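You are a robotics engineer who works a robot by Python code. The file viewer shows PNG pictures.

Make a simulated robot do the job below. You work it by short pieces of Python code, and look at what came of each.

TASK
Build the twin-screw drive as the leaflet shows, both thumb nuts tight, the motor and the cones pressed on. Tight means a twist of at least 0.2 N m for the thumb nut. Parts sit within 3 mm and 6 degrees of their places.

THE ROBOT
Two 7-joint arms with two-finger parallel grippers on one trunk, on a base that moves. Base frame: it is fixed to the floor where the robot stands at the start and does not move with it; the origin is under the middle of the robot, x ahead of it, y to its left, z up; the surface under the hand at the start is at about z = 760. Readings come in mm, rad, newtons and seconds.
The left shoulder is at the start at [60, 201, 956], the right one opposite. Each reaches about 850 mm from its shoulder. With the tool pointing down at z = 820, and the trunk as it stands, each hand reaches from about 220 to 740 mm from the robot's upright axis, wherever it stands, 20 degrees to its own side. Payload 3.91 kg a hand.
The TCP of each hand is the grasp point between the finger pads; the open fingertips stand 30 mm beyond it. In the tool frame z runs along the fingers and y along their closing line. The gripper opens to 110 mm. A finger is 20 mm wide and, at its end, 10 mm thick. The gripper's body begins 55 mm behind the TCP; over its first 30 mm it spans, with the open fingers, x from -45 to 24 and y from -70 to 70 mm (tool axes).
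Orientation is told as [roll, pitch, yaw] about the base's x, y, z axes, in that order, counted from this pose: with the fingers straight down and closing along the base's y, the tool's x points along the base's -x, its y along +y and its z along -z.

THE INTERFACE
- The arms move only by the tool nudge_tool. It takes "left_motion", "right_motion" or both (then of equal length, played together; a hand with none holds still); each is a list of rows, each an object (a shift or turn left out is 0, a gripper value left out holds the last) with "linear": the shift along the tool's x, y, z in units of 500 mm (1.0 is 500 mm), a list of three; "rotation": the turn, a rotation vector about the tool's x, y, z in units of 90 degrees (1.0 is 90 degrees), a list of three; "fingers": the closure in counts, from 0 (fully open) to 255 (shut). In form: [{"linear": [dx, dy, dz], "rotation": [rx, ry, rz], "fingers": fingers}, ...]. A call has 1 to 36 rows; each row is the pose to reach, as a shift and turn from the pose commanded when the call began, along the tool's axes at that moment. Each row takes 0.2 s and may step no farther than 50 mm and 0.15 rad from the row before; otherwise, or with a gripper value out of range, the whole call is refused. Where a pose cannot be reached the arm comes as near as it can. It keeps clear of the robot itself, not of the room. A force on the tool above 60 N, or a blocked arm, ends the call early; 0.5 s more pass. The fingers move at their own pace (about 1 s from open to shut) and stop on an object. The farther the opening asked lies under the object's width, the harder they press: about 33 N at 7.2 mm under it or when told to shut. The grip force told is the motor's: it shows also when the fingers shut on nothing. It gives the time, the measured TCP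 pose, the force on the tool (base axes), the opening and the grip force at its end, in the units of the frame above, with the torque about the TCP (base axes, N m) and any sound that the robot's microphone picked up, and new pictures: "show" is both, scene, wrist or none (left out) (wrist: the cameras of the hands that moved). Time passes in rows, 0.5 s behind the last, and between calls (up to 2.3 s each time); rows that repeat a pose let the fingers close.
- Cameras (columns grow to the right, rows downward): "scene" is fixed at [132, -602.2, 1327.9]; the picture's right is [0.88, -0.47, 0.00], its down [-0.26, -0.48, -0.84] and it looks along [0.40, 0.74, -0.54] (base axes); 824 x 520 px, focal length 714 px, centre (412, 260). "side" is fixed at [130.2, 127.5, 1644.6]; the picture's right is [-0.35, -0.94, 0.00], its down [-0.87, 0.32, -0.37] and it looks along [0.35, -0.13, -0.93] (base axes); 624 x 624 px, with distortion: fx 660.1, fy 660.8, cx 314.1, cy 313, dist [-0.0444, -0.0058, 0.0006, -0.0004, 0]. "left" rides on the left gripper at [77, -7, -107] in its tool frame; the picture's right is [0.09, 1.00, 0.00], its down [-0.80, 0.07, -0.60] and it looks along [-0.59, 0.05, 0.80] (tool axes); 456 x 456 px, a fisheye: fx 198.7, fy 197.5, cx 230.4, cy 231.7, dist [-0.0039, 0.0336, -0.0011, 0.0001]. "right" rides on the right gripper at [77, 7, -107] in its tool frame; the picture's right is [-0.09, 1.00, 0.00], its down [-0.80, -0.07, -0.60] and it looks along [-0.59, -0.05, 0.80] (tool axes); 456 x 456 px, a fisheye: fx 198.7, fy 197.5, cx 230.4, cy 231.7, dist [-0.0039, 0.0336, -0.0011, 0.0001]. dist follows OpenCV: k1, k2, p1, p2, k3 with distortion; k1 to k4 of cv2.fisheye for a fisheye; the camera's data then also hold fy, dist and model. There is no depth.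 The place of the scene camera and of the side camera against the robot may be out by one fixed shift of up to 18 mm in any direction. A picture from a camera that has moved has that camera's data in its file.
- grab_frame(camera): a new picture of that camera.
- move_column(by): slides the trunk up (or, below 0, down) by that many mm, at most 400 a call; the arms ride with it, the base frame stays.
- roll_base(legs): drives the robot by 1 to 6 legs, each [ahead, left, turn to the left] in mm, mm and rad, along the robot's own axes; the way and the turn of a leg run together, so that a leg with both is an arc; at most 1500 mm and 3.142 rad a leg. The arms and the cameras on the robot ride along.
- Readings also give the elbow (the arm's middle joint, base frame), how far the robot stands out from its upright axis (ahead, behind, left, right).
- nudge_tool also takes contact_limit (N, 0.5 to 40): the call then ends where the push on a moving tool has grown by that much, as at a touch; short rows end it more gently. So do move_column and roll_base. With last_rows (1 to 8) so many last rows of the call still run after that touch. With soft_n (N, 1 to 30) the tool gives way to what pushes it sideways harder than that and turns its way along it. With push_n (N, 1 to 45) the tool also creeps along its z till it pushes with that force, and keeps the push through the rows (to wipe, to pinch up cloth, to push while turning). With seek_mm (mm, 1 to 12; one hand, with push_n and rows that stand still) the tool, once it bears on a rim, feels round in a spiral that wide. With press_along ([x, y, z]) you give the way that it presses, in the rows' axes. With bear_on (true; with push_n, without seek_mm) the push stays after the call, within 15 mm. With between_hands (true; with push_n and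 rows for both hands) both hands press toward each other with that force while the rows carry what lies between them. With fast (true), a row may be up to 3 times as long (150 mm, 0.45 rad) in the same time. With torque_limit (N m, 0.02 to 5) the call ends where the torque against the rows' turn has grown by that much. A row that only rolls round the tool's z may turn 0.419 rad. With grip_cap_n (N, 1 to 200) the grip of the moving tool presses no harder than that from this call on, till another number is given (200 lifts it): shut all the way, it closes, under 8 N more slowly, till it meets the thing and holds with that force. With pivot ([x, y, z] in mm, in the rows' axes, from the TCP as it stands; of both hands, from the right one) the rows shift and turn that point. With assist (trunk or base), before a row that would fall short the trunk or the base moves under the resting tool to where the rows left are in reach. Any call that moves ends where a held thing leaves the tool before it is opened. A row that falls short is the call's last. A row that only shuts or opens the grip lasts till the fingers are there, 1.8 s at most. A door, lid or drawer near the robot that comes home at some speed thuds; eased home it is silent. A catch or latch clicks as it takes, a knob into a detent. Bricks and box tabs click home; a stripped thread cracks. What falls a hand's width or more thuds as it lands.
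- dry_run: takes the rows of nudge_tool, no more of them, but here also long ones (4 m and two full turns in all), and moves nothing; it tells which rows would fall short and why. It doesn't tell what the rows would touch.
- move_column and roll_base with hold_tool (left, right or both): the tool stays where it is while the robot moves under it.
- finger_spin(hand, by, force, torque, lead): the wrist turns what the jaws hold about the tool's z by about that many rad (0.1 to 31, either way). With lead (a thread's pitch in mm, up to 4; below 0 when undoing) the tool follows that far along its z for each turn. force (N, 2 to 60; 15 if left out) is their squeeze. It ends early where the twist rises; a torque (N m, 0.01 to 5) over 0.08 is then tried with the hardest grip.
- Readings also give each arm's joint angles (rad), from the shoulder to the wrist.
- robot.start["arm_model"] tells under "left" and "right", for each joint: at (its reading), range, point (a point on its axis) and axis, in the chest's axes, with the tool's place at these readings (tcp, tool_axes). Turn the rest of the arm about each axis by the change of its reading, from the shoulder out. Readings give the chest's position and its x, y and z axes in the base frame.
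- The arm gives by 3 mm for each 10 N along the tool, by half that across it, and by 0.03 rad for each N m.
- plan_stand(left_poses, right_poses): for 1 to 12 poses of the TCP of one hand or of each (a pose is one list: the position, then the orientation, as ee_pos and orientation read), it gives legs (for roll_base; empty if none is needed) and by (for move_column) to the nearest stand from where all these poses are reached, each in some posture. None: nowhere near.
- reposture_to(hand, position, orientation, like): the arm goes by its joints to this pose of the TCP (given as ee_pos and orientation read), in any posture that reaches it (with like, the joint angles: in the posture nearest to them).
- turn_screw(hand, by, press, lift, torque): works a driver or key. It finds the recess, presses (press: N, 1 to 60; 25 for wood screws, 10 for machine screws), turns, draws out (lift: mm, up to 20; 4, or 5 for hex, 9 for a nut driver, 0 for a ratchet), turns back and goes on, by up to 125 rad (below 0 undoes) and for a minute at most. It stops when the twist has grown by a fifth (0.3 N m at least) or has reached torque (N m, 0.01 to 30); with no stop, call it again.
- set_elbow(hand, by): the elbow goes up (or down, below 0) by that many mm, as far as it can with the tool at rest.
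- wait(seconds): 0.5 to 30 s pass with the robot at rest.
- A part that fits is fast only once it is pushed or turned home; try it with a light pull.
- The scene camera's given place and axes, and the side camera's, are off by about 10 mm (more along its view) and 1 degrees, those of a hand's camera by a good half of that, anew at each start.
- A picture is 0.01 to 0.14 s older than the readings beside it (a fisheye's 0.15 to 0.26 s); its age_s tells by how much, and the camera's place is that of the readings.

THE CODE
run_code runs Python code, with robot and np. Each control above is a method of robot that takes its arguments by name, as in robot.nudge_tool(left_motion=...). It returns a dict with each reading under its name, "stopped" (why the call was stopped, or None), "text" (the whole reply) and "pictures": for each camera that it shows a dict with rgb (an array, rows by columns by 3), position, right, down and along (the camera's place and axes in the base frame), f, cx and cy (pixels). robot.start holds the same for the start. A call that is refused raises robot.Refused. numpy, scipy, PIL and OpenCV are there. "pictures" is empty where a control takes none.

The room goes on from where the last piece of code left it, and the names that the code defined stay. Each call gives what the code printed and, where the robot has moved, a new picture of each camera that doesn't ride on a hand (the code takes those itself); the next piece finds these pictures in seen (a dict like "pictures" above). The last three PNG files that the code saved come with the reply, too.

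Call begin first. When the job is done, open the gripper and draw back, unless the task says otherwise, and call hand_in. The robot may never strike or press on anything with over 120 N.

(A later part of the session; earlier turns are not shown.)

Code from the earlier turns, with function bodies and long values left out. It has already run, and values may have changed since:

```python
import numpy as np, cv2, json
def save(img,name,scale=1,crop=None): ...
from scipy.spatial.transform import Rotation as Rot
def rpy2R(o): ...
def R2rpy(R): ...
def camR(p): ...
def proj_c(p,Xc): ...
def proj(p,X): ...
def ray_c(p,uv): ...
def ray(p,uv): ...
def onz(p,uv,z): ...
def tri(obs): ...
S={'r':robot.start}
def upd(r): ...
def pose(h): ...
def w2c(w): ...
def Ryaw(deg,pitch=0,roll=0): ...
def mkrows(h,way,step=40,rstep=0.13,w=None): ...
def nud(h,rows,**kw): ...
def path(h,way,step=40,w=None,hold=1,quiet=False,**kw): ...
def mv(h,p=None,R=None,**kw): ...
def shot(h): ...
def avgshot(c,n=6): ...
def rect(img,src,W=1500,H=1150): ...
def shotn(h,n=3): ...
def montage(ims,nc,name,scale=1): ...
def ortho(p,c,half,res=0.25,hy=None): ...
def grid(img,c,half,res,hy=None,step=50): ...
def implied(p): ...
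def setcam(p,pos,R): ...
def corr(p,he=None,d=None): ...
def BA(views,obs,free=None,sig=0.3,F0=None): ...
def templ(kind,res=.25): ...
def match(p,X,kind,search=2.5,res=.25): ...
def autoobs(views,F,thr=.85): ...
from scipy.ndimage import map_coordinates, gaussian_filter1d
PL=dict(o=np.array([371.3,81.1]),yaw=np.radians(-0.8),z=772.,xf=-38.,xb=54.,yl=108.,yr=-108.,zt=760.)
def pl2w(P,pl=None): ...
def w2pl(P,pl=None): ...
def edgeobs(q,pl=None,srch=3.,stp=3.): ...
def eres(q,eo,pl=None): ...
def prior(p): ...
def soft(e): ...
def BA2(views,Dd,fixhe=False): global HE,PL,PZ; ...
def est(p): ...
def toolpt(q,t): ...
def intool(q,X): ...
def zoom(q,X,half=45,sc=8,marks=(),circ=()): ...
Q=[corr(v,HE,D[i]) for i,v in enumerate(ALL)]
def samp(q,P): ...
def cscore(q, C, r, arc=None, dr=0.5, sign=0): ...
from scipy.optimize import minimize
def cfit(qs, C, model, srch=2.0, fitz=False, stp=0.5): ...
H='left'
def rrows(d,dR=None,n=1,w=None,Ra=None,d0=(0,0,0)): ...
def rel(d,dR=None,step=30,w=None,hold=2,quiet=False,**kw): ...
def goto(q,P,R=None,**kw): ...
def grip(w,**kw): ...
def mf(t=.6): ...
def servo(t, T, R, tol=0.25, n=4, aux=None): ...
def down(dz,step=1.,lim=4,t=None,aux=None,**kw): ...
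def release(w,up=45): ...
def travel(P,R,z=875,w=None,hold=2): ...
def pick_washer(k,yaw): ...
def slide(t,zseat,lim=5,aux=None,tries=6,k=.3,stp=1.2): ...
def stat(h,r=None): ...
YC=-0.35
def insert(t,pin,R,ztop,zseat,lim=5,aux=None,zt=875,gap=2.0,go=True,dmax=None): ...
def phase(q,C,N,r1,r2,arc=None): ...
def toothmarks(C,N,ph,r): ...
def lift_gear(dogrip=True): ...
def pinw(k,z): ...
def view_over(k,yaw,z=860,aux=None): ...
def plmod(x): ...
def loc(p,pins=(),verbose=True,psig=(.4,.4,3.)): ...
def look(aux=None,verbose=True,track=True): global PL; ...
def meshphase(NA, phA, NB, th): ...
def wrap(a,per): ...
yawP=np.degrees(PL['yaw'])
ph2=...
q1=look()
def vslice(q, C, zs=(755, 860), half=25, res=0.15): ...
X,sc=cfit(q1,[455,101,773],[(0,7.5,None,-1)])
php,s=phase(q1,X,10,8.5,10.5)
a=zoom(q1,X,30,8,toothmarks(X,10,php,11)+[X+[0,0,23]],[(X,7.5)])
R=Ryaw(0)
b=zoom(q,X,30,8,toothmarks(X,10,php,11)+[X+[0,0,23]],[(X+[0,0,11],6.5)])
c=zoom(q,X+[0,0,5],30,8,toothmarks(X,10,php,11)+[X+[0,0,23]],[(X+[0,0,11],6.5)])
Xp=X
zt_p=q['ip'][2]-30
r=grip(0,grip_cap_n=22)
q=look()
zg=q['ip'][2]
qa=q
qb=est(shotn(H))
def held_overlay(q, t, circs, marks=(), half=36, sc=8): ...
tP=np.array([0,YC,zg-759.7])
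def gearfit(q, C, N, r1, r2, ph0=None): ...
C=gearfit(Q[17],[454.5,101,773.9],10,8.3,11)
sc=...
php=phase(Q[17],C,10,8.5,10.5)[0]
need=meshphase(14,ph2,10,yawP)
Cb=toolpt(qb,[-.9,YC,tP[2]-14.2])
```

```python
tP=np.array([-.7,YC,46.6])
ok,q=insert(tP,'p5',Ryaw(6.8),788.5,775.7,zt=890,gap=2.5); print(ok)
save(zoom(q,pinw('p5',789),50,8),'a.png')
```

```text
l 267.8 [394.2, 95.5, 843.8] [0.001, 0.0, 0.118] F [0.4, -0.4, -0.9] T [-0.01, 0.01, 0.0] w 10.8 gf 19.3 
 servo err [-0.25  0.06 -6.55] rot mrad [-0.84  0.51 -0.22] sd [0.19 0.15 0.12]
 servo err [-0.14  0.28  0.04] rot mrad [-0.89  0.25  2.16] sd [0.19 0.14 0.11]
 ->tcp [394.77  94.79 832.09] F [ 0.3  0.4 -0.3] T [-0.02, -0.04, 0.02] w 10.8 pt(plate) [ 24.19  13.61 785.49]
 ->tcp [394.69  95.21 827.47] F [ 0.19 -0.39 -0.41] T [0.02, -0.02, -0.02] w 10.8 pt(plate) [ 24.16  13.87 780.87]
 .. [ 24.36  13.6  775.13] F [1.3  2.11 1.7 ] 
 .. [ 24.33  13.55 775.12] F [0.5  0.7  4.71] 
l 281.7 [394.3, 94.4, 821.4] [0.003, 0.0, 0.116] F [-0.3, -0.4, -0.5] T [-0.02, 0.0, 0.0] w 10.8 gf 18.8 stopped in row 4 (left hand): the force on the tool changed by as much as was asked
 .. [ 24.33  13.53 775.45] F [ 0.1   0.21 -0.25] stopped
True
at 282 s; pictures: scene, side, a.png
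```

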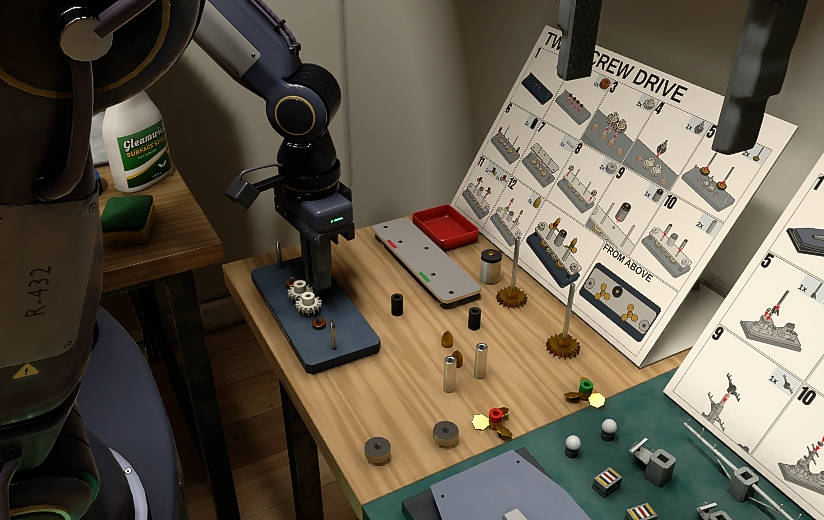

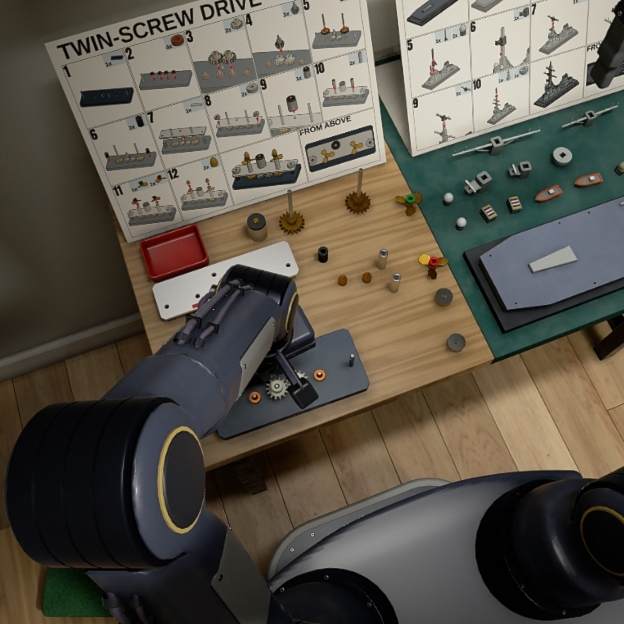

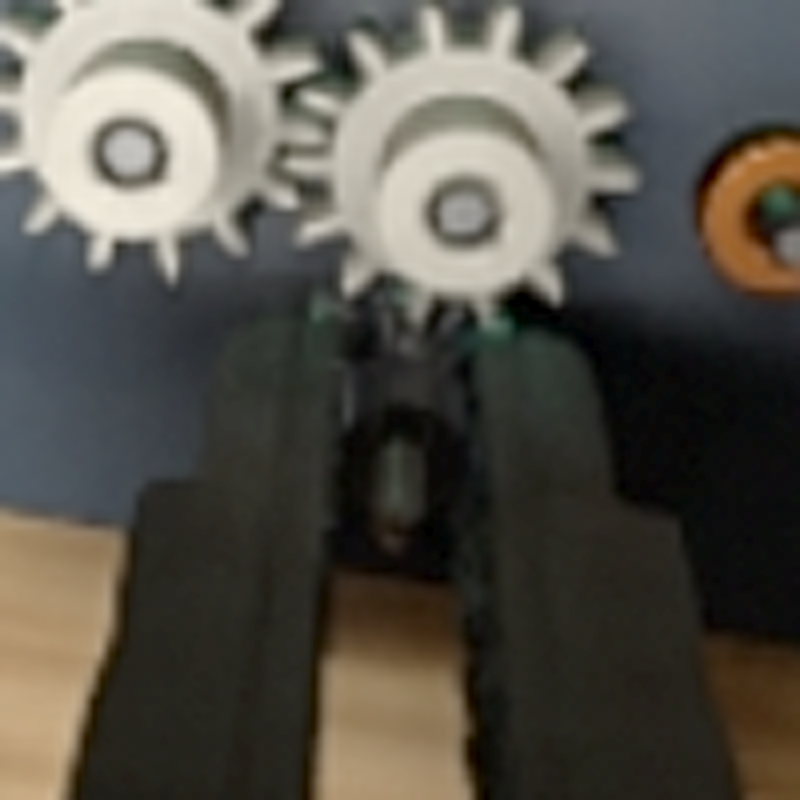

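```python
release(19,55)
PINV=['p1','p4','sL','sR']
q=view_over('p2',0,z=875)
ph3,s3=phase(q,pinw('p3',789),14,12.5,14.5); ph2,s2=phase(q,pinw('p2',789),14,12.5,14.5); print(ph3,s3,ph2,s2)
a=zoom(q,pinw('p2',789),50,7,toothmarks(pinw('p2',789),14,ph2,15))
BV=[]
for P,yw,pt in [([560,-10,905],0,0),([600,-65,905],-90,0),([600,-65,905],90,0),([540,-65,900],0,-30)]:
    travel(P,Ryaw(yw,pt),z=905,w=30); BV.append(look())
save(a,'a.png'); montage([v['rgb'][:300] for v in BV],2,'b.png',2)
```

```text
l 283.0 [394.2, 94.4, 821.0] [0.003, 0.0, 0.116] F [-0.3, 0.1, 0.3] T [0.0, -0.02, 0.01] w 18.9 gf 0.1 
l 286.1 [430.1, 100.0, 875.6] [-0.002, -0.006, 0.0] F [0.2, 0.4, -0.7] T [0.0, -0.04, 0.01] w 18.9 gf 0.2 
loc tcp [429.36 100.84 875.24] rpy mrad [-3.75 -5.32  0.71] dplate [ 0.05 -0.23  0.95] sd [0.09 0.14 0.09] {'xf': 58, 'xb': 65, 'yl': 23, 'yr': 25} ['h1', 'h3', 'h5', 'b1'] rms 0.13
-10.368923678080288 0.5827824509943967 -3.7084041256555196 0.533680143756741
l 289.5 [559.6, -11.1, 902.8] [-0.005, 0.007, 0.004] F [0.0, -0.5, -0.6] T [-0.03, -0.03, 0.0] w 29.5 gf 0.1 
loc tcp [559.98 -10.28 903.77] rpy mrad [-5.07  6.15  5.74] dplate [0.   0.04 0.79] sd [0.51 0.51 0.31] {'xf': 0, 'xb': 0, 'yl': 0, 'yr': 13} ['h1', 'h2', 'h3', 'h4', 'h5', 'b1', 'b2'] rms 0.09
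l 293.5 [599.3, -65.7, 905.8] [-0.008, -0.001, -1.571] F [-0.6, 0.0, 0.1] T [0.01, 0.01, 0.06] w 29.5 gf 0.0 
loc tcp [600.24 -64.46 905.45] rpy mrad [   -7.99     0.22 -1570.13] dplate [ 0.19 -0.04  0.74] sd [0.51 0.56 0.39] {'xf': 0, 'xb': 0, 'yl': 0, 'yr': 25} ['sR', 'h4', 'h5', 'b1', 'b2'] rms 0.15
l 298.5 [597.7, -64.3, 904.3] [-0.002, 0.004, 2.483] F [-0.3, -0.7, -0.1] T [-0.03, -0.01, -0.02] w 29.5 gf 0.0 
loc tcp [600.28 -64.19 903.57] rpy mrad [  -3.86    3.56 2487.51] dplate [0. 0. 0.] sd [0.7  0.85 0.42] {'xf': 0, 'xb': 0, 'yl': 0, 'yr': 0} ['h2', 'h3', 'b1', 'b2'] rms 0.00
l 299.3 [597.4, -64.0, 906.4] [-0.004, 0.003, 2.466] F [0.3, 0.2, -0.5] T [0.01, 0.0, 0.03] w 29.5 gf 0.0 
loc tcp [599.22 -63.97 904.23] rpy mrad [  -4.35    2.59 2477.11] dplate [0. 0. 0.] sd [0.7  0.85 0.43] {'xf': 0, 'xb': 0, 'yl': 0, 'yr': 0} ['h2', 'h3', 'b1', 'b2'] rms 0.00
at 299 s; pictures: scene, side, a.png, b.png
```

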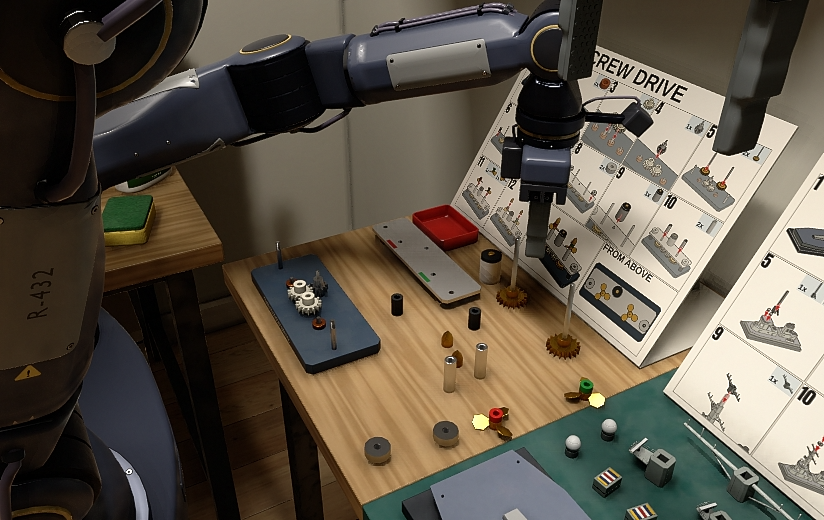

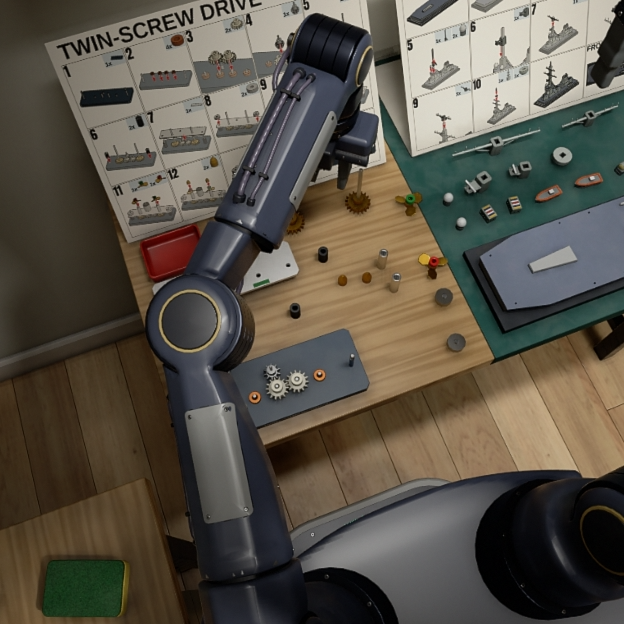

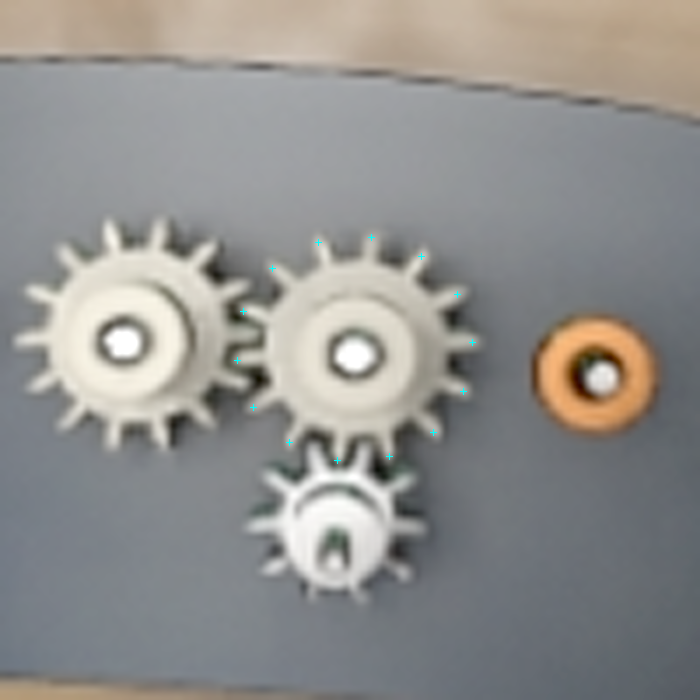

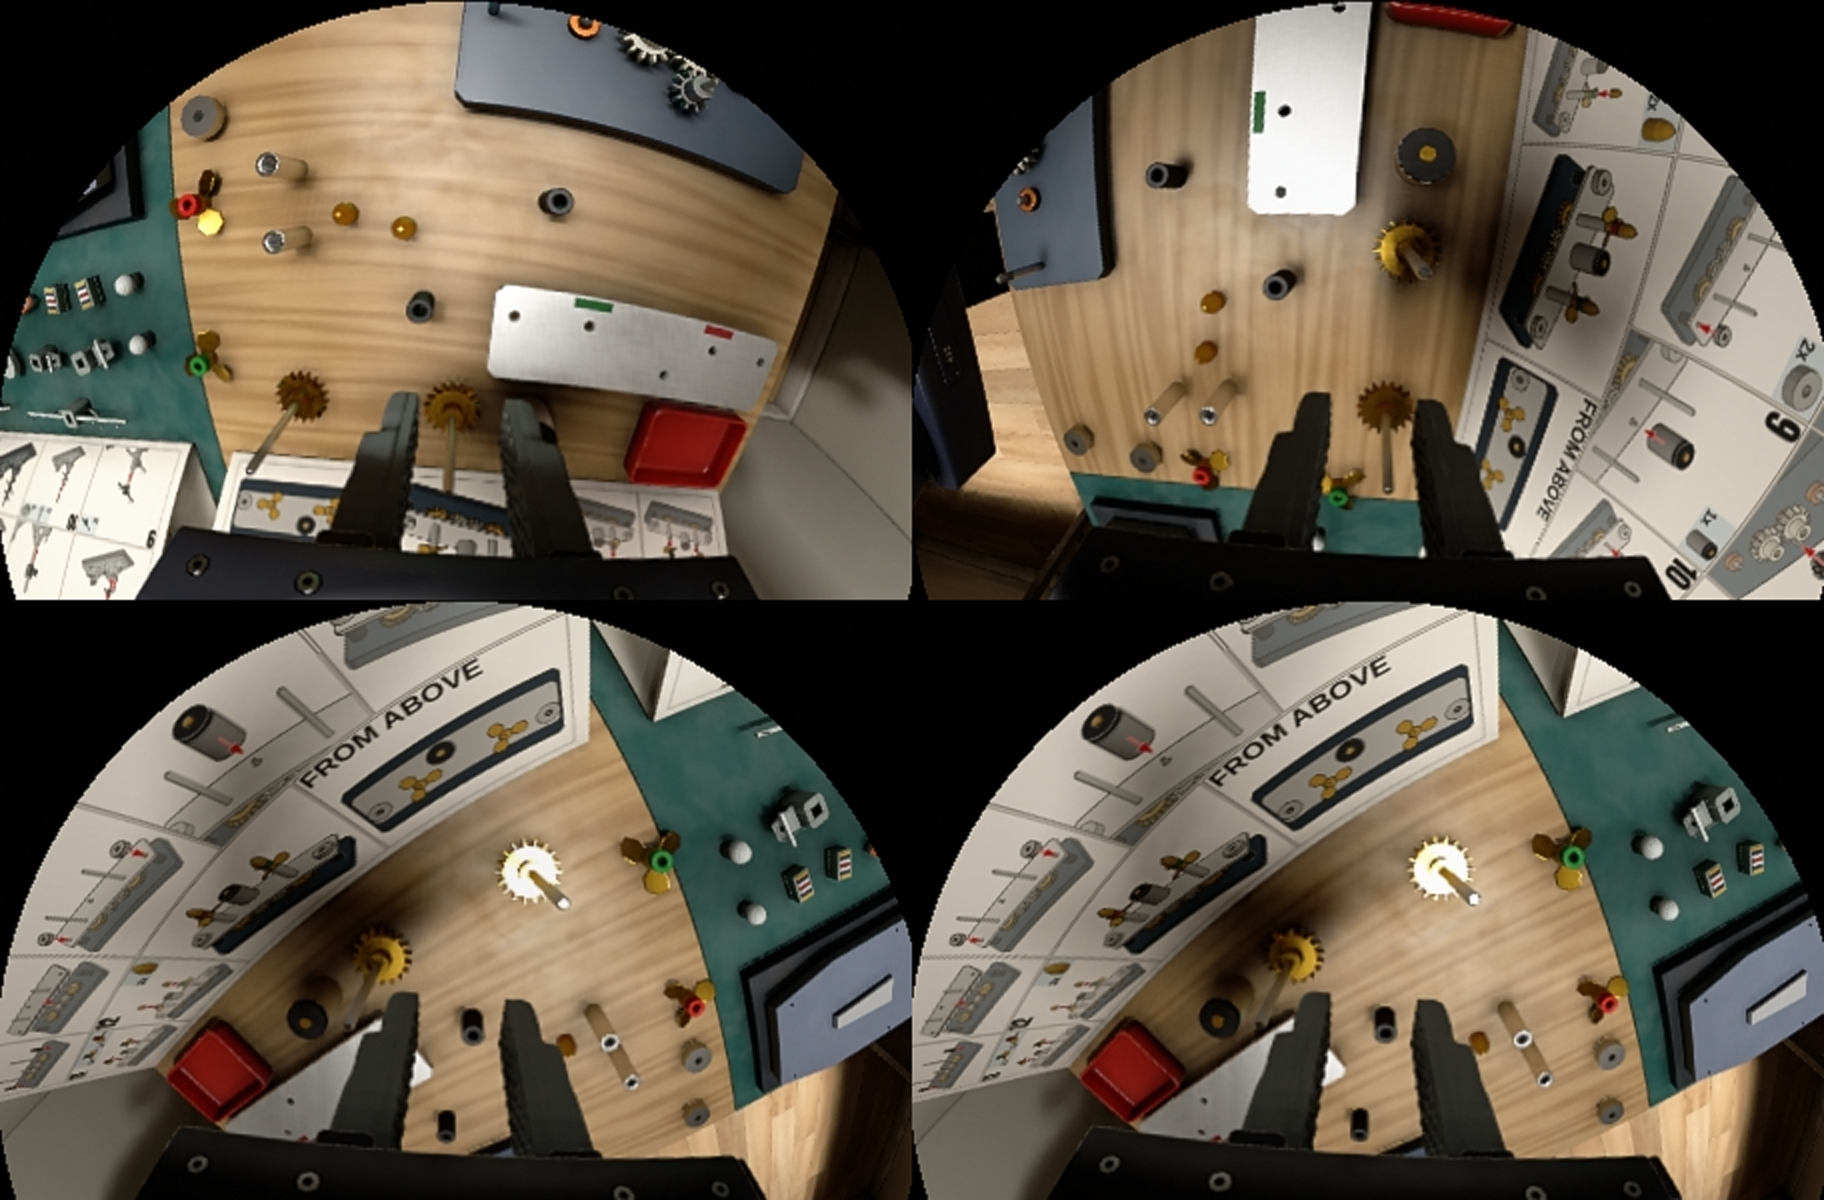

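```python
print(S['r']['text'])
mv(H,[570,-64,915],Ryaw(-140),hold=0)
mv(H,[560,-64,915],Ryaw(-60),hold=0)
mv(H,[550,-64,910],Ryaw(0),hold=1); print(S['r']['text'])
def travel(P,R,z=875,w=None,hold=2,step=15):
    p0,Ra=pose(H)
    if p0[2]<z-3: path(H,[([p0[0],p0[1],z],Ra,30)],hold=0,quiet=True); p0,Ra=pose(H)
    y0,y1=R2rpy(Ra)[2],R2rpy(R)[2]; P1=np.array([P[0],P[1],max(z,P[2])])
    assert abs(y0)<2.9 and abs(y1)<2.9
    if abs(y1-y0)>2.: path(H,[((p0+P1)/2,Ryaw(np.degrees(y0+y1)/2),45)],hold=0,quiet=True)
    r=path(H,[(P1,R,45)],hold=0,quiet=True,w=w)
    p1,R1=pose(H); assert np.linalg.norm(p1-P1)<8 and Rot.from_matrix(R1@R.T).magnitude()<.05,r['text']
    return mv(H,P,R,step=step,hold=hold)
```

```text
time_s: 299.3
left_ee_pos: [597.4, -64.0, 906.4]
left_orientation: [-0.004, 0.003, 2.466]
left_contact_force: [0.3, 0.2, -0.5]
left_torque: [0.01, 0.0, 0.03]
left_width: 29.5
left_finger_force: 0.0
left_joint angles: [-0.215, 1.407, 1.353, 0.641, -1.545, 1.829, -3.012]
left_elbow: [385.7, 155.4, 1032.4]
left hand out of reach, approached as far as the arm can: row 1 (row 1: joint 7 at its end (1 is at the shoulder); short by 2.0 mm and 0.122 rad)
right_ee_pos: [438.1, -329.5, 1187.7]
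right_orientation: [0.001, 0.003, 0.002]
right_contact_force: [0.5, -0.3, -0.7]
right_torque: [0.0, 0.05, 0.02]
right_width: 110.2
right_finger_force: 0.1
right_joint angles: [-0.033, 0.283, 0.075, 0.85, -0.41, 2.014, -0.07]
right_elbow: [151.7, -310.1, 1263.7]
left joints allow a turn about the tool's z of: [0.0, -5.934]
trunk travel left (down, up): [-400.0, 190.0]
robot x, y, heading: [2.2, -0.0, -0.001]
stands out: [689.0, 287.0, 287.0, 401.0]
chest position: [2.0, -0.8, 954.4]
chest axes: [[1.0, 0.0, -0.0024], [0.0, 1.0, 0.0009], [0.0024, -0.0009, 1.0]]
l 301.9 [570.5, -64.3, 913.4] [0.002, 0.008, -2.443] F [-0.6, -0.6, 0.0] T [-0.03, -0.02, -0.01] w 29.5 gf 0.0 
l 304.4 [560.1, -65.5, 914.3] [-0.004, 0.005, -1.045] F [-0.5, -1.0, 0.4] T [0.02, 0.02, 0.03] w 29.5 gf 0.1 
l 306.8 [550.5, -63.8, 911.0] [-0.002, 0.0, 0.0] F [-0.2, -0.1, -0.3] T [-0.01, 0.02, -0.01] w 29.5 gf 0.0 
time_s: 306.8
left_ee_pos: [550.5, -63.8, 911.0]
left_orientation: [-0.002, 0.0, 0.0]
left_contact_force: [-0.2, -0.1, -0.3]
left_torque: [-0.01, 0.02, -0.01]
left_width: 29.5
left_finger_force: 0.0
left_joint angles: [-0.145, 1.239, 1.115, 0.958, -1.227, 1.705, 0.984]
left_elbow: [375.6, 193.5, 1075.8]
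right_ee_pos: [438.1, -329.4, 1187.7]
right_orientation: [-0.001, 0.003, 0.002]
right_contact_force: [-0.1, 1.4, 0.3]
right_torque: [0.01, 0.02, 0.01]
right_width: 110.2
right_finger_force: 0.1
right_joint angles: [-0.033, 0.283, 0.075, 0.85, -0.41, 2.014, -0.07]
right_elbow: [152.6, -311.1, 1260.8]
left joints allow a turn about the tool's z of: [4.014, -2.094]
trunk travel left (down, up): [-400.0, 190.0]
robot x, y, heading: [2.2, -0.0, -0.001]
stands out: [601.0, 287.0, 287.0, 401.0]
chest position: [3.1, -1.6, 954.9]
chest axes: [[1.0, 0.0, -0.0023], [0.0, 1.0, 0.0008], [0.0023, -0.0008, 1.0]]
at 307 s; pictures: scene, side
```

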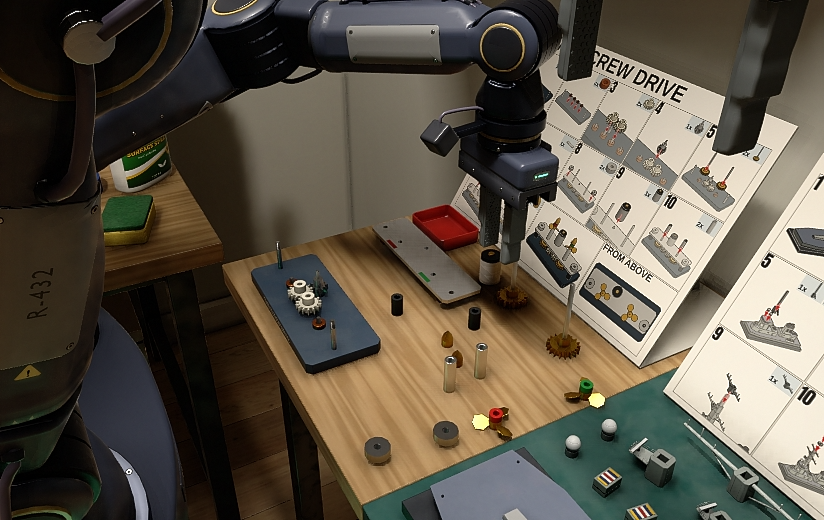

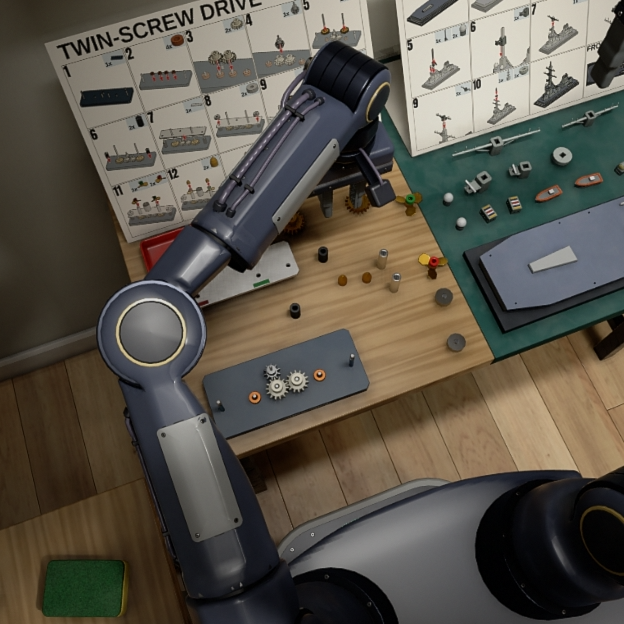

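```python
r=upd(robot.set_elbow(hand='left',by=120)); print(r['left_elbow'],r['left_joint angles'],r['left_ee_pos'])
BV.append(look())
tA,eA=tri([(BV[0],(447/2,487/2)),(BV[1],((1425-912)/2,270/2)),(BV[2],(348/2,(1023-600)/2))]); print(tA,eA)
tB,eB=tri([(BV[0],(251/2,470/2)),(BV[1],((1388-912)/2,489/2)),(BV[2],(564/2,(904-600)/2))]); print(tB,eB)
save(np.hstack([vslice(BV[0],tA,(745,860),28,.16),vslice(BV[1],tB,(745,860),28,.16),vslice(Q[16],tB,(745,860),28,.16),vslice(Q[15],tA,(745,860),28,.16)]),'a.png')
save(np.hstack([ortho(BV[1],[tA[0],tA[1],768],25,.12),ortho(BV[2],[tA[0],tA[1],768],25,.12),ortho(BV[2],[tB[0],tB[1],768],25,.12),ortho(BV[1],[tB[0],tB[1],768],25,.12)]),'b.png')
```

```text
[303.6, 125.8, 1179.2] [-0.541, 1.005, 0.033, 0.962, -0.326, 1.374, 0.656] [548.8, -65.0, 911.6]
loc tcp [549.74 -63.01 910.89] rpy mrad [-3.8  -0.89  0.78] dplate [0. 0. 0.] sd [0.63 0.7  0.38] {'xf': 0, 'xb': 0, 'yl': 0, 'yr': 0} ['h1', 'h2', 'h3', 'h4', 'h5', 'b1', 'b2'] rms 0.00
[615.07 -12.13 849.71] [array([0.3, 0.5]), array([-1. ,  0.1]), array([-0.1, -0.5])]
[ 612.   -118.62  851.96] [array([-0.9,  0.1]), array([-0.2, -0.4]), array([-1. , -0.1])]
at 309 s; pictures: scene, side, a.png, b.png
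```

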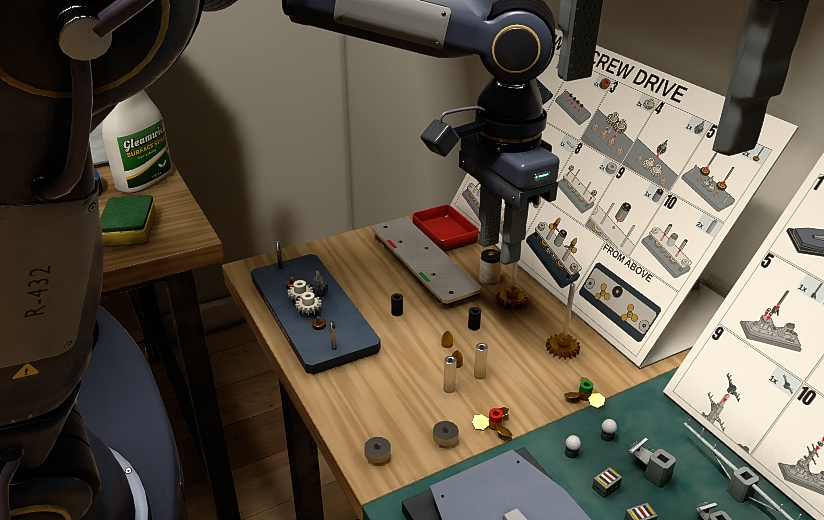

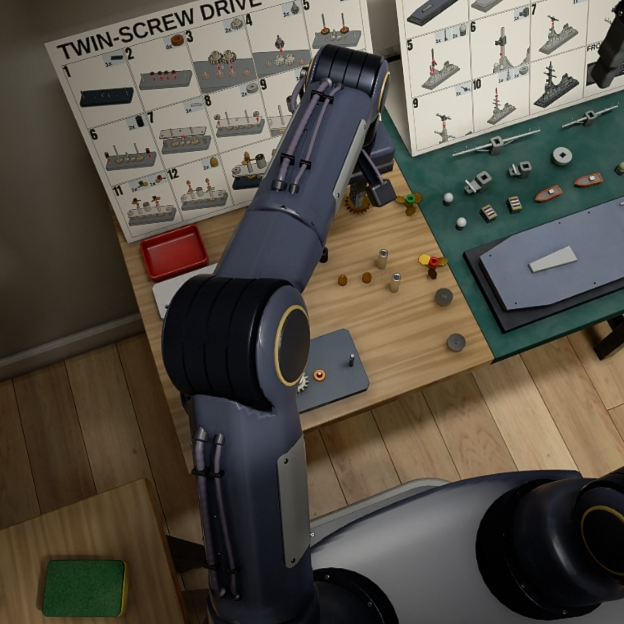

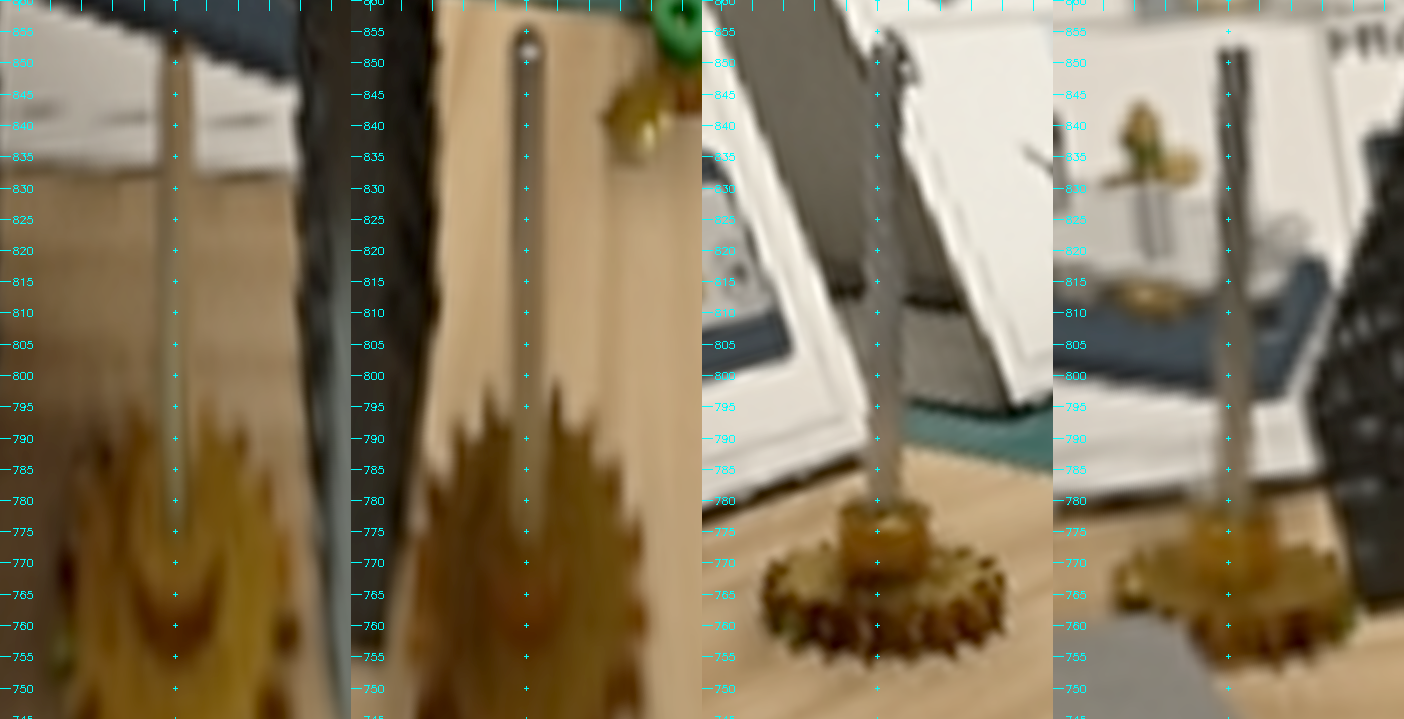

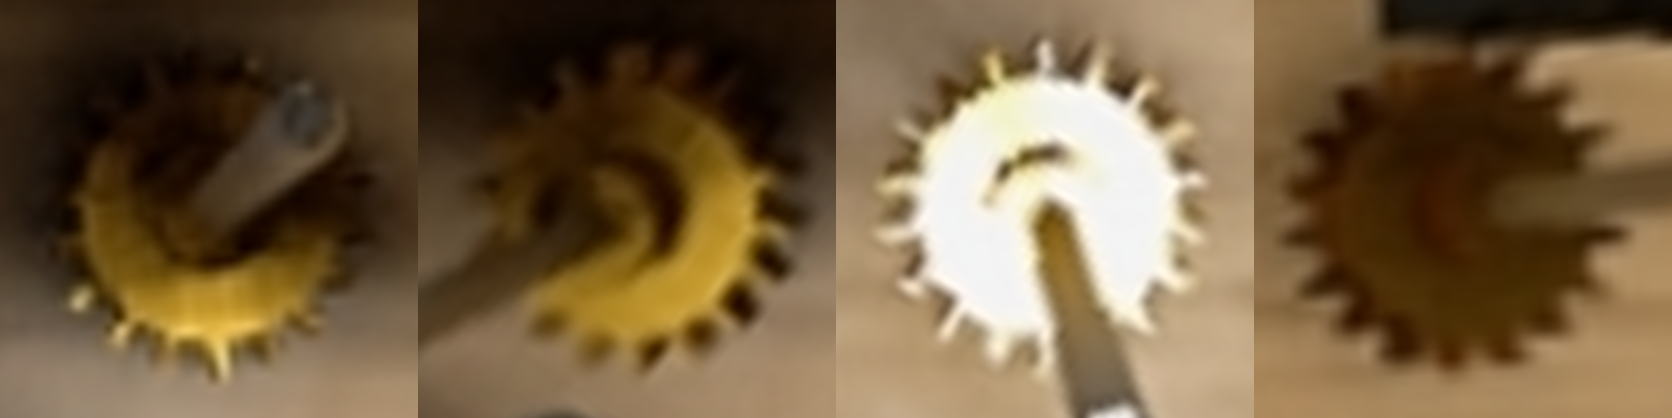

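```python
def teethfit(q,C,N,rt,arc=None,ph0=None,srch=1.5):
    # fit centre and phase: thin ridges (any contrast) at r in rt, compared with the gaps
    a0=np.arctan2(q['position'][1]-C[1],q['position'][0]-C[0])
    th=np.linspace(0,2*np.pi,N*12,endpoint=False); rs=np.linspace(rt[0],rt[1],5)
    w=np.ones_like(th) if arc is None else (np.abs((th-a0-np.radians(arc[0])+np.pi)%(2*np.pi)-np.pi)<np.radians(arc[1]))*1.
    def g(d):
        P=np.array(C)+[d[0],d[1],0]+np.stack([rs[:,None]*np.cos(th),rs[:,None]*np.sin(th),0*rs[:,None]*th],-1)
        v=samp(q,P).clip(0)+6; s=(np.log(v[...,0])-np.log(v[...,2])).mean(0); s=s-gaussian_filter1d(s,10,mode='wrap')
        return (w*s*np.exp(1j*N*th)).sum()/w.sum()
    c=g([0,0]); return np.degrees(np.angle(c))/N,abs(c)
for nm,t_,vs in(('A',tA,(0,1,2,4)),('B',tB,(0,1,2,4))):
    for i in vs: print(nm,i,teethfit(BV[i],[t_[0],t_[1],764],18,(17.3,19.3)),phase(BV[i],[t_[0],t_[1],768],18,17,19))
R=Ryaw(0); travel([615,-12,895],R,z=900,w=22)
q=look(); qh=q
C=np.array([tA[0],tA[1],768.])
a=zoom(q,C+[0,0,30],50,6,[C+[0,0,h] for h in(9,30,50,70,84)]+toothmarks(C,18,3,20),[(C,15.5),(C+[0,0,9],7)])
save(a,'a.png')
```

```text
A 0 (np.float64(3.7138079196795695), np.float64(0.13495291189109174)) (np.float64(5.280956415892291), np.float64(0.31612535620195836))
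A 1 (np.float64(3.702634786279086), np.float64(0.0408481464660868)) (np.float64(5.0328436251816875), np.float64(0.1533214342041044))
A 2 (np.float64(4.267098337271353), np.float64(0.14046563303796644)) (np.float64(0.04293415354838437), np.float64(0.3780179270426357))
A 4 (np.float64(5.448922827137452), np.float64(0.03185883280347912)) (np.float64(3.654081991184088), np.float64(0.14684130042808718))
B 0 (np.float64(0.5371103189560723), np.float64(0.14156443055441661)) (np.float64(-9.4765816102087), np.float64(0.1291250056844336))
B 1 (np.float64(0.4439659101019515), np.float64(0.16864067126170018)) (np.float64(9.246138673723367), np.float64(0.39212703818975464))
B 2 (np.float64(-9.962655841885583), np.float64(0.03517177357741688)) (np.float64(0.21899493356623434), np.float64(0.4929565922675071))
B 4 (np.float64(1.7657261292192439), np.float64(0.11262542982358369)) (np.float64(7.613967848549674), np.float64(0.39304167197913453))
l 310.7 [614.6, -12.2, 894.8] [0.002, 0.002, -0.004] F [0.0, -0.6, 0.4] T [0.04, 0.01, -0.02] w 21.7 gf 0.1 
loc tcp [615.28 -12.58 894.04] rpy mrad [-0.41  2.49 -1.1 ] dplate [0. 0. 0.] sd [0.52 0.85 0.3 ] {'xf': 0, 'xb': 0, 'yl': 0, 'yr': 0} ['h1', 'h2', 'h3', 'h4', 'h5', 'b1', 'b2'] rms 0.00
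at 311 s; pictures: scene, side, a.png
```

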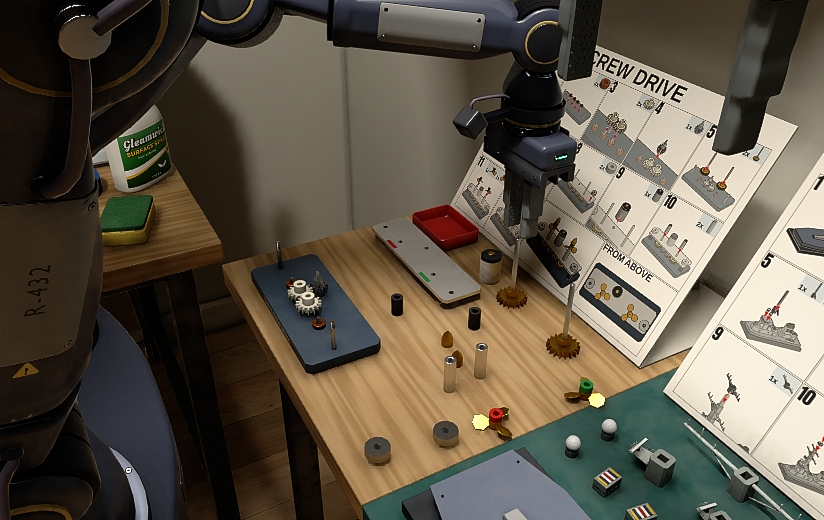

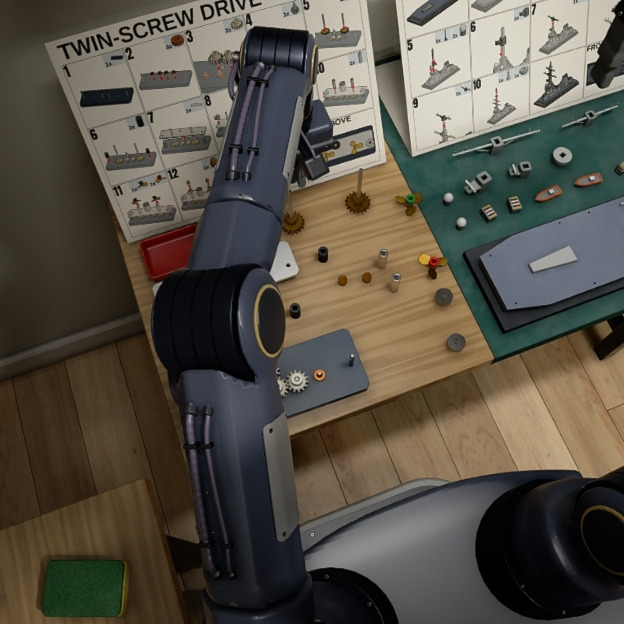

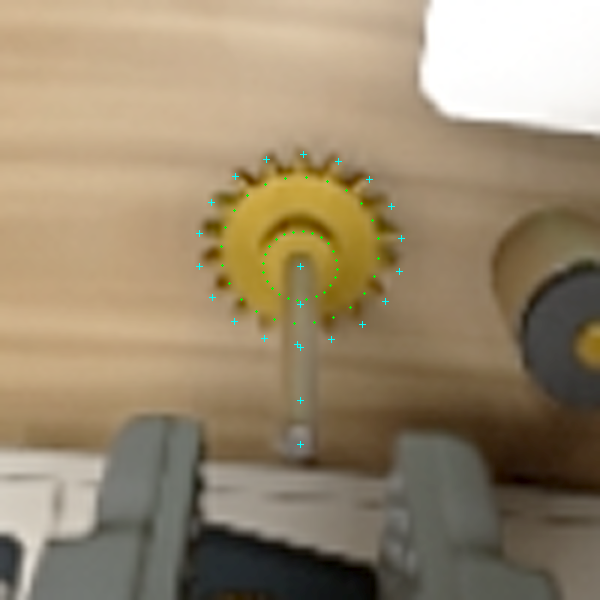

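```python
def toothscore(q,C,N,ph,arc=None,rt=(16.8,19.2),zs=(-5,-2)):
    a=np.radians(ph+360/N*np.arange(N)); a0=np.arctan2(q['position'][1]-C[1],q['position'][0]-C[0])
    if arc is not None: a=a[np.abs((a-a0+np.pi)%(2*np.pi)-np.pi)<np.radians(arc)]
    def val(aa,rs,z):
        P=np.array(C)+np.stack([rs[:,None]*np.cos(aa),rs[:,None]*np.sin(aa),z+0*rs[:,None]*aa],-1)
        v=samp(q,P).clip(0)+6; return (np.log(v[...,0])-np.log(v[...,2])).mean()
    return val
BM=[(0,15.5,None,0),(9,7,(0,70),0),(0,7,(0,60),0)]
X,sc=cfit(qh,C,BM); print(X,sc)
a=zoom(qh,X,36,8,[X+[0,0,h] for h in(9,84)]+toothmarks(X,18,4,20),[(X,15.5),(X+[0,0,9],7)])
r=goto(qh,[X[0],X[1],826],R,step=12,contact_limit=3)
q=look(); X,sc=cfit(q,X,[(0,15.5,(0,50),0),(9,7,(0,70),0),(0,7,(0,60),0)]); print(X,sc,intool(q,X))
b=zoom(q,X,36,8,[X+[0,0,h] for h in(9,50)]+toothmarks(X,18,4,20),[(X,15.5),(X+[0,0,9],7)])
montage([a,b],2,'a.png')
```

```text
[614.5 -12.4 768. ] 2.7722443739573164
l 314.0 [615.4, -12.0, 826.7] [0.002, 0.002, -0.004] F [-0.3, 0.2, 0.1] T [0.01, 0.01, -0.01] w 21.7 gf 0.1 
loc tcp [615.35 -11.87 827.6 ] rpy mrad [0.9  3.24 0.12] dplate [0. 0. 0.] sd [0.5  0.84 0.22] {'xf': 0, 'xb': 0, 'yl': 0, 'yr': 0} ['h1', 'h2', 'h3', 'h4', 'h5', 'b1', 'b2'] rms 0.00
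[614.56 -12.09 768.  ] 1.9424091577529907 [ 0.59 -0.28 59.61]
at 314 s; pictures: scene, side, a.png
```

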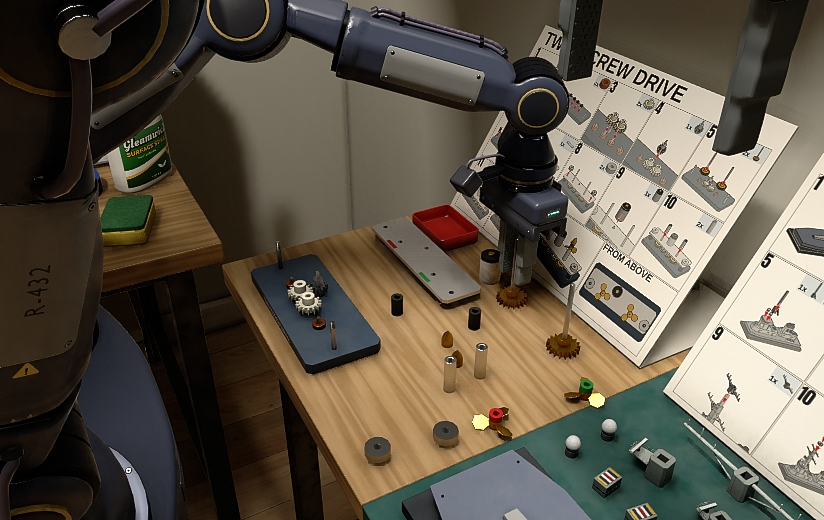

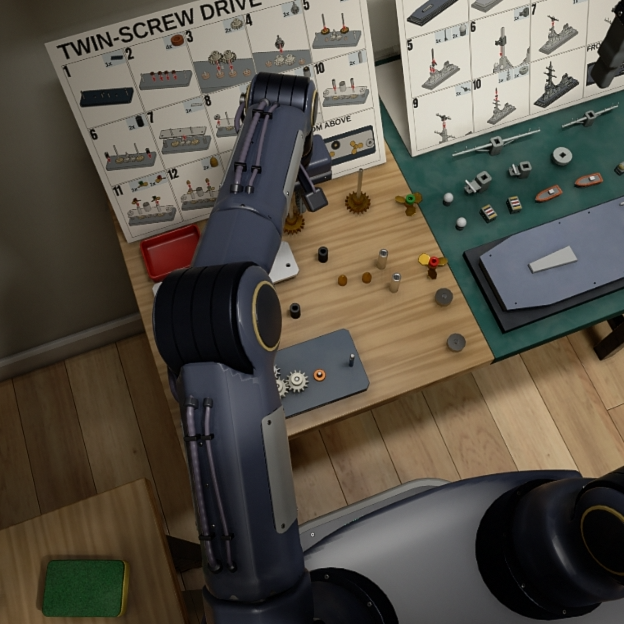

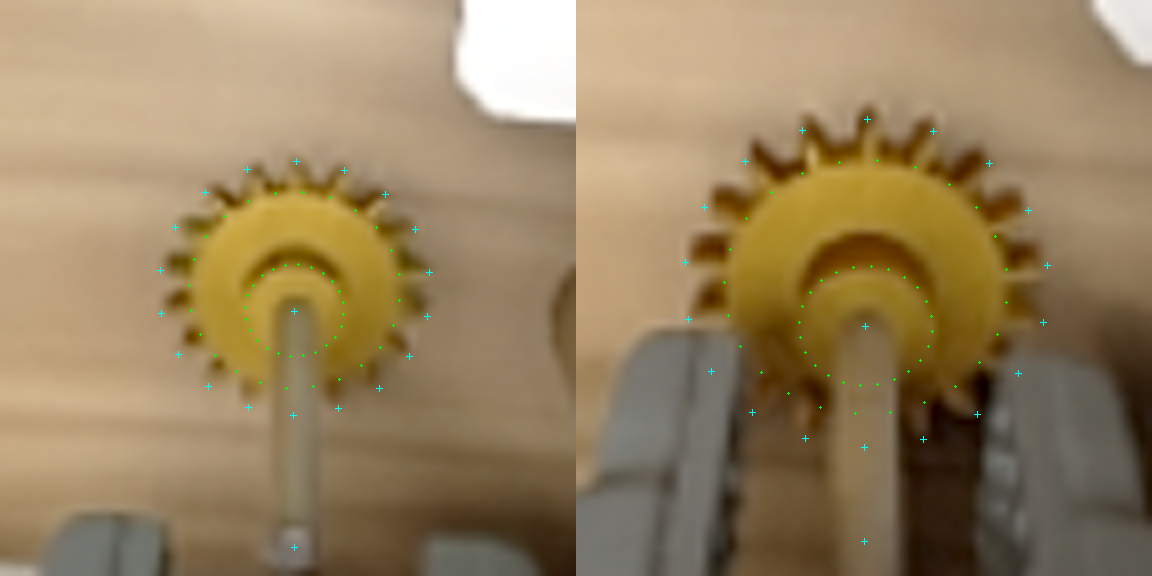

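```python
BH=[(0,15.5,(0,55),0),(9,7,(0,70),0),(0,7,(0,60),0)]
def lift_brass(ph):
    r=grip(0,grip_cap_n=25)
    q=look(verbose=False); zb=q['ip'][2]-759.8; yaw0=np.degrees(R2rpy(q['iR'])[2])
    X,sc=cfit(q,toolpt(q,[0,YC,zb-8]),BH); t0=intool(q,X); print('gripped',t0,sc,R2rpy(q['iR'])*1e3)
    a=zoom(q,X,36,8,toothmarks(X,18,ph,20),[(X,15.5),(X+[0,0,9],7)])
    rel([0,0,12],step=6,hold=0,quiet=True); rel([-10,0,60],hold=1)
    q=est(shotn(H)); X,sc=cfit(q,toolpt(q,t0),BH); t=intool(q,X); print('lifted',t,sc,teethfit(q,X-[0,0,4],18,(17.3,19.3),arc=(0,60)),yaw0)
    b=zoom(q,X,36,8,toothmarks(X,18,ph,20),[(X,15.5),(X+[0,0,9],7)]); montage([a,b],2,'a.png')
    return np.array([t[0],t[1],zb]),q
tBr,qb=lift_brass(3.5)
```

```text
l 315.5 [614.9, -12.5, 827.2] [0.003, 0.0, -0.004] F [0.9, -0.8, -0.3] T [-0.03, 0.02, 0.04] w 5.2 gf 33.4 
gripped [ 0.81 -0.28 59.74] 1.839548627535502 [ 1.75  0.3  -0.38]
l 317.1 [604.2, -13.5, 898.8] [0.003, 0.0, -0.004] F [-0.3, 0.0, -1.3] T [-0.01, 0.01, 0.01] w 5.2 gf 32.8 
lifted [ 0.85 -0.32 59.74] 1.7871723969777427 (np.float64(2.8515173743917375), np.float64(0.21395508519980413)) -0.021951045315810797
at 317 s; pictures: scene, side, a.png
```

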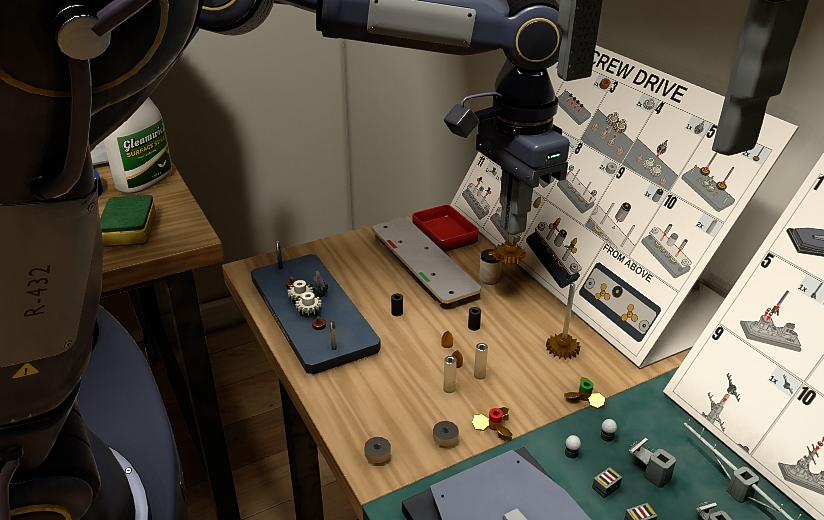

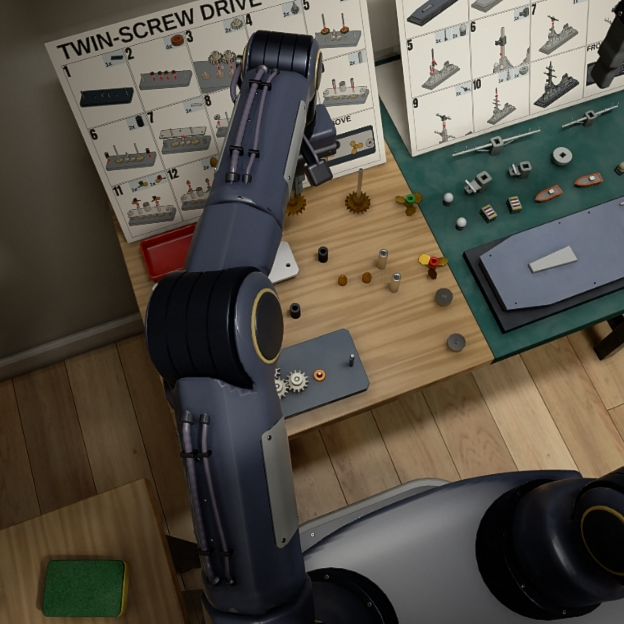

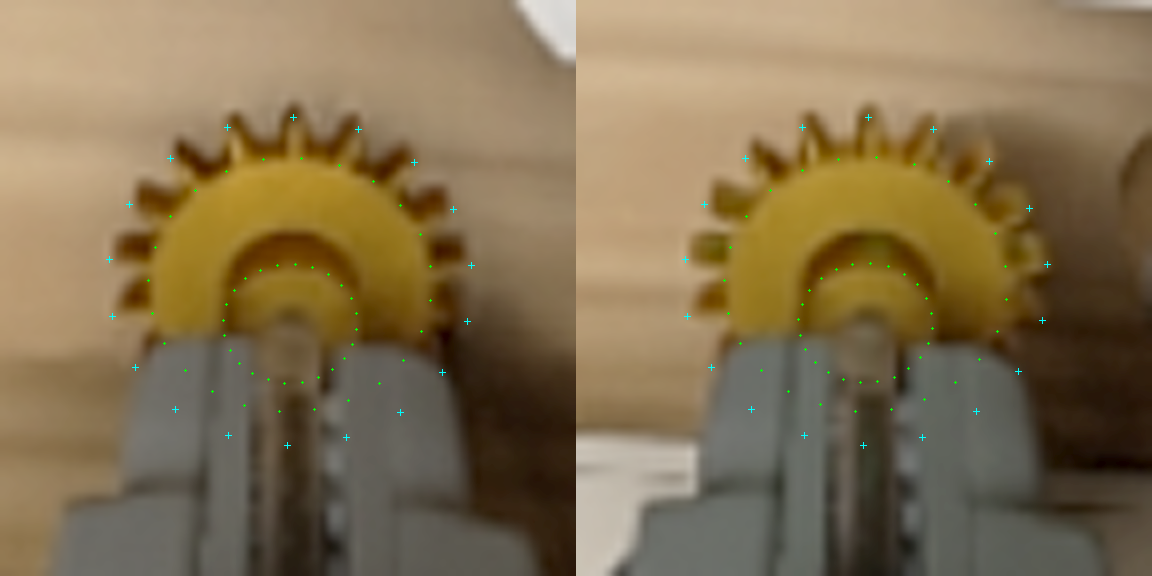

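```python
yawP=np.degrees(PL['yaw'])
need=meshphase(14,ph2,18,90+yawP); yw=-90+wrap(need-3.0+90,20); print(need,yw)
ok,q=insert(tBr,'p1',Ryaw(yw),789.6,781.2,zt=905,gap=2.5); print(ok)
save(zoom(q,pinw('p1',789),50,8),'a.png')
```

```text
331.4501149390793 -91.5498850609207
l 322.5 [374.6, 126.9, 865.8] [-0.001, -0.007, -1.595] F [0.4, 0.2, -1.6] T [0.01, -0.02, 0.0] w 5.2 gf 33.0 
 servo err [-1.64 -0.18 -7.31] rot mrad [ 6.95 -2.2  -3.22] sd [0.09 0.51 0.16]
 servo err [-1.04  0.37  0.51] rot mrad [ 7.08 -0.43 -3.19] sd [0.09 0.51 0.16]
 servo err [ 0.76 -1.2   0.84] rot mrad [ 7.05 -0.42 -2.07] sd [0.09 0.51 0.16]
 servo err [-0.59  0.52 -0.49] rot mrad [ 7.06 -0.09 -1.94] sd [0.09 0.51 0.16]
l 327.0 [373.5, 126.0, 856.4] [0.001, -0.007, -1.595] F [-0.1, -0.8, -1.4] T [-0.03, -0.05, 0.02] w 5.1 gf 33.2 stopped in row 9 (left hand): the force on the tool changed by as much as was asked
 ->tcp [372.64 126.24 857.32] F [ 0.35 -0.07 -0.76] T [0.0, -0.03, -0.03] w 5.1 pt(plate) [  1.15  45.7  789.58]
 ->tcp [372.23 126.51 853.77] F [-1.56  0.69 -1.27] T [0.07, 0.12, -0.03] w 5.1 pt(plate) [  0.18  46.09 786.03]
l 333.8 [371.4, 127.3, 849.4] [-0.001, -0.007, -1.595] F [-0.5, -0.8, -1.1] T [0.0, -0.03, -0.02] w 5.1 gf 32.7 stopped in row 9 (left hand): the force on the tool changed by as much as was asked
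 .. [ -0.32  45.97 782.18] F [ 0.56  0.36 -1.15] stopped
True
at 334 s; pictures: scene, side, a.png
```

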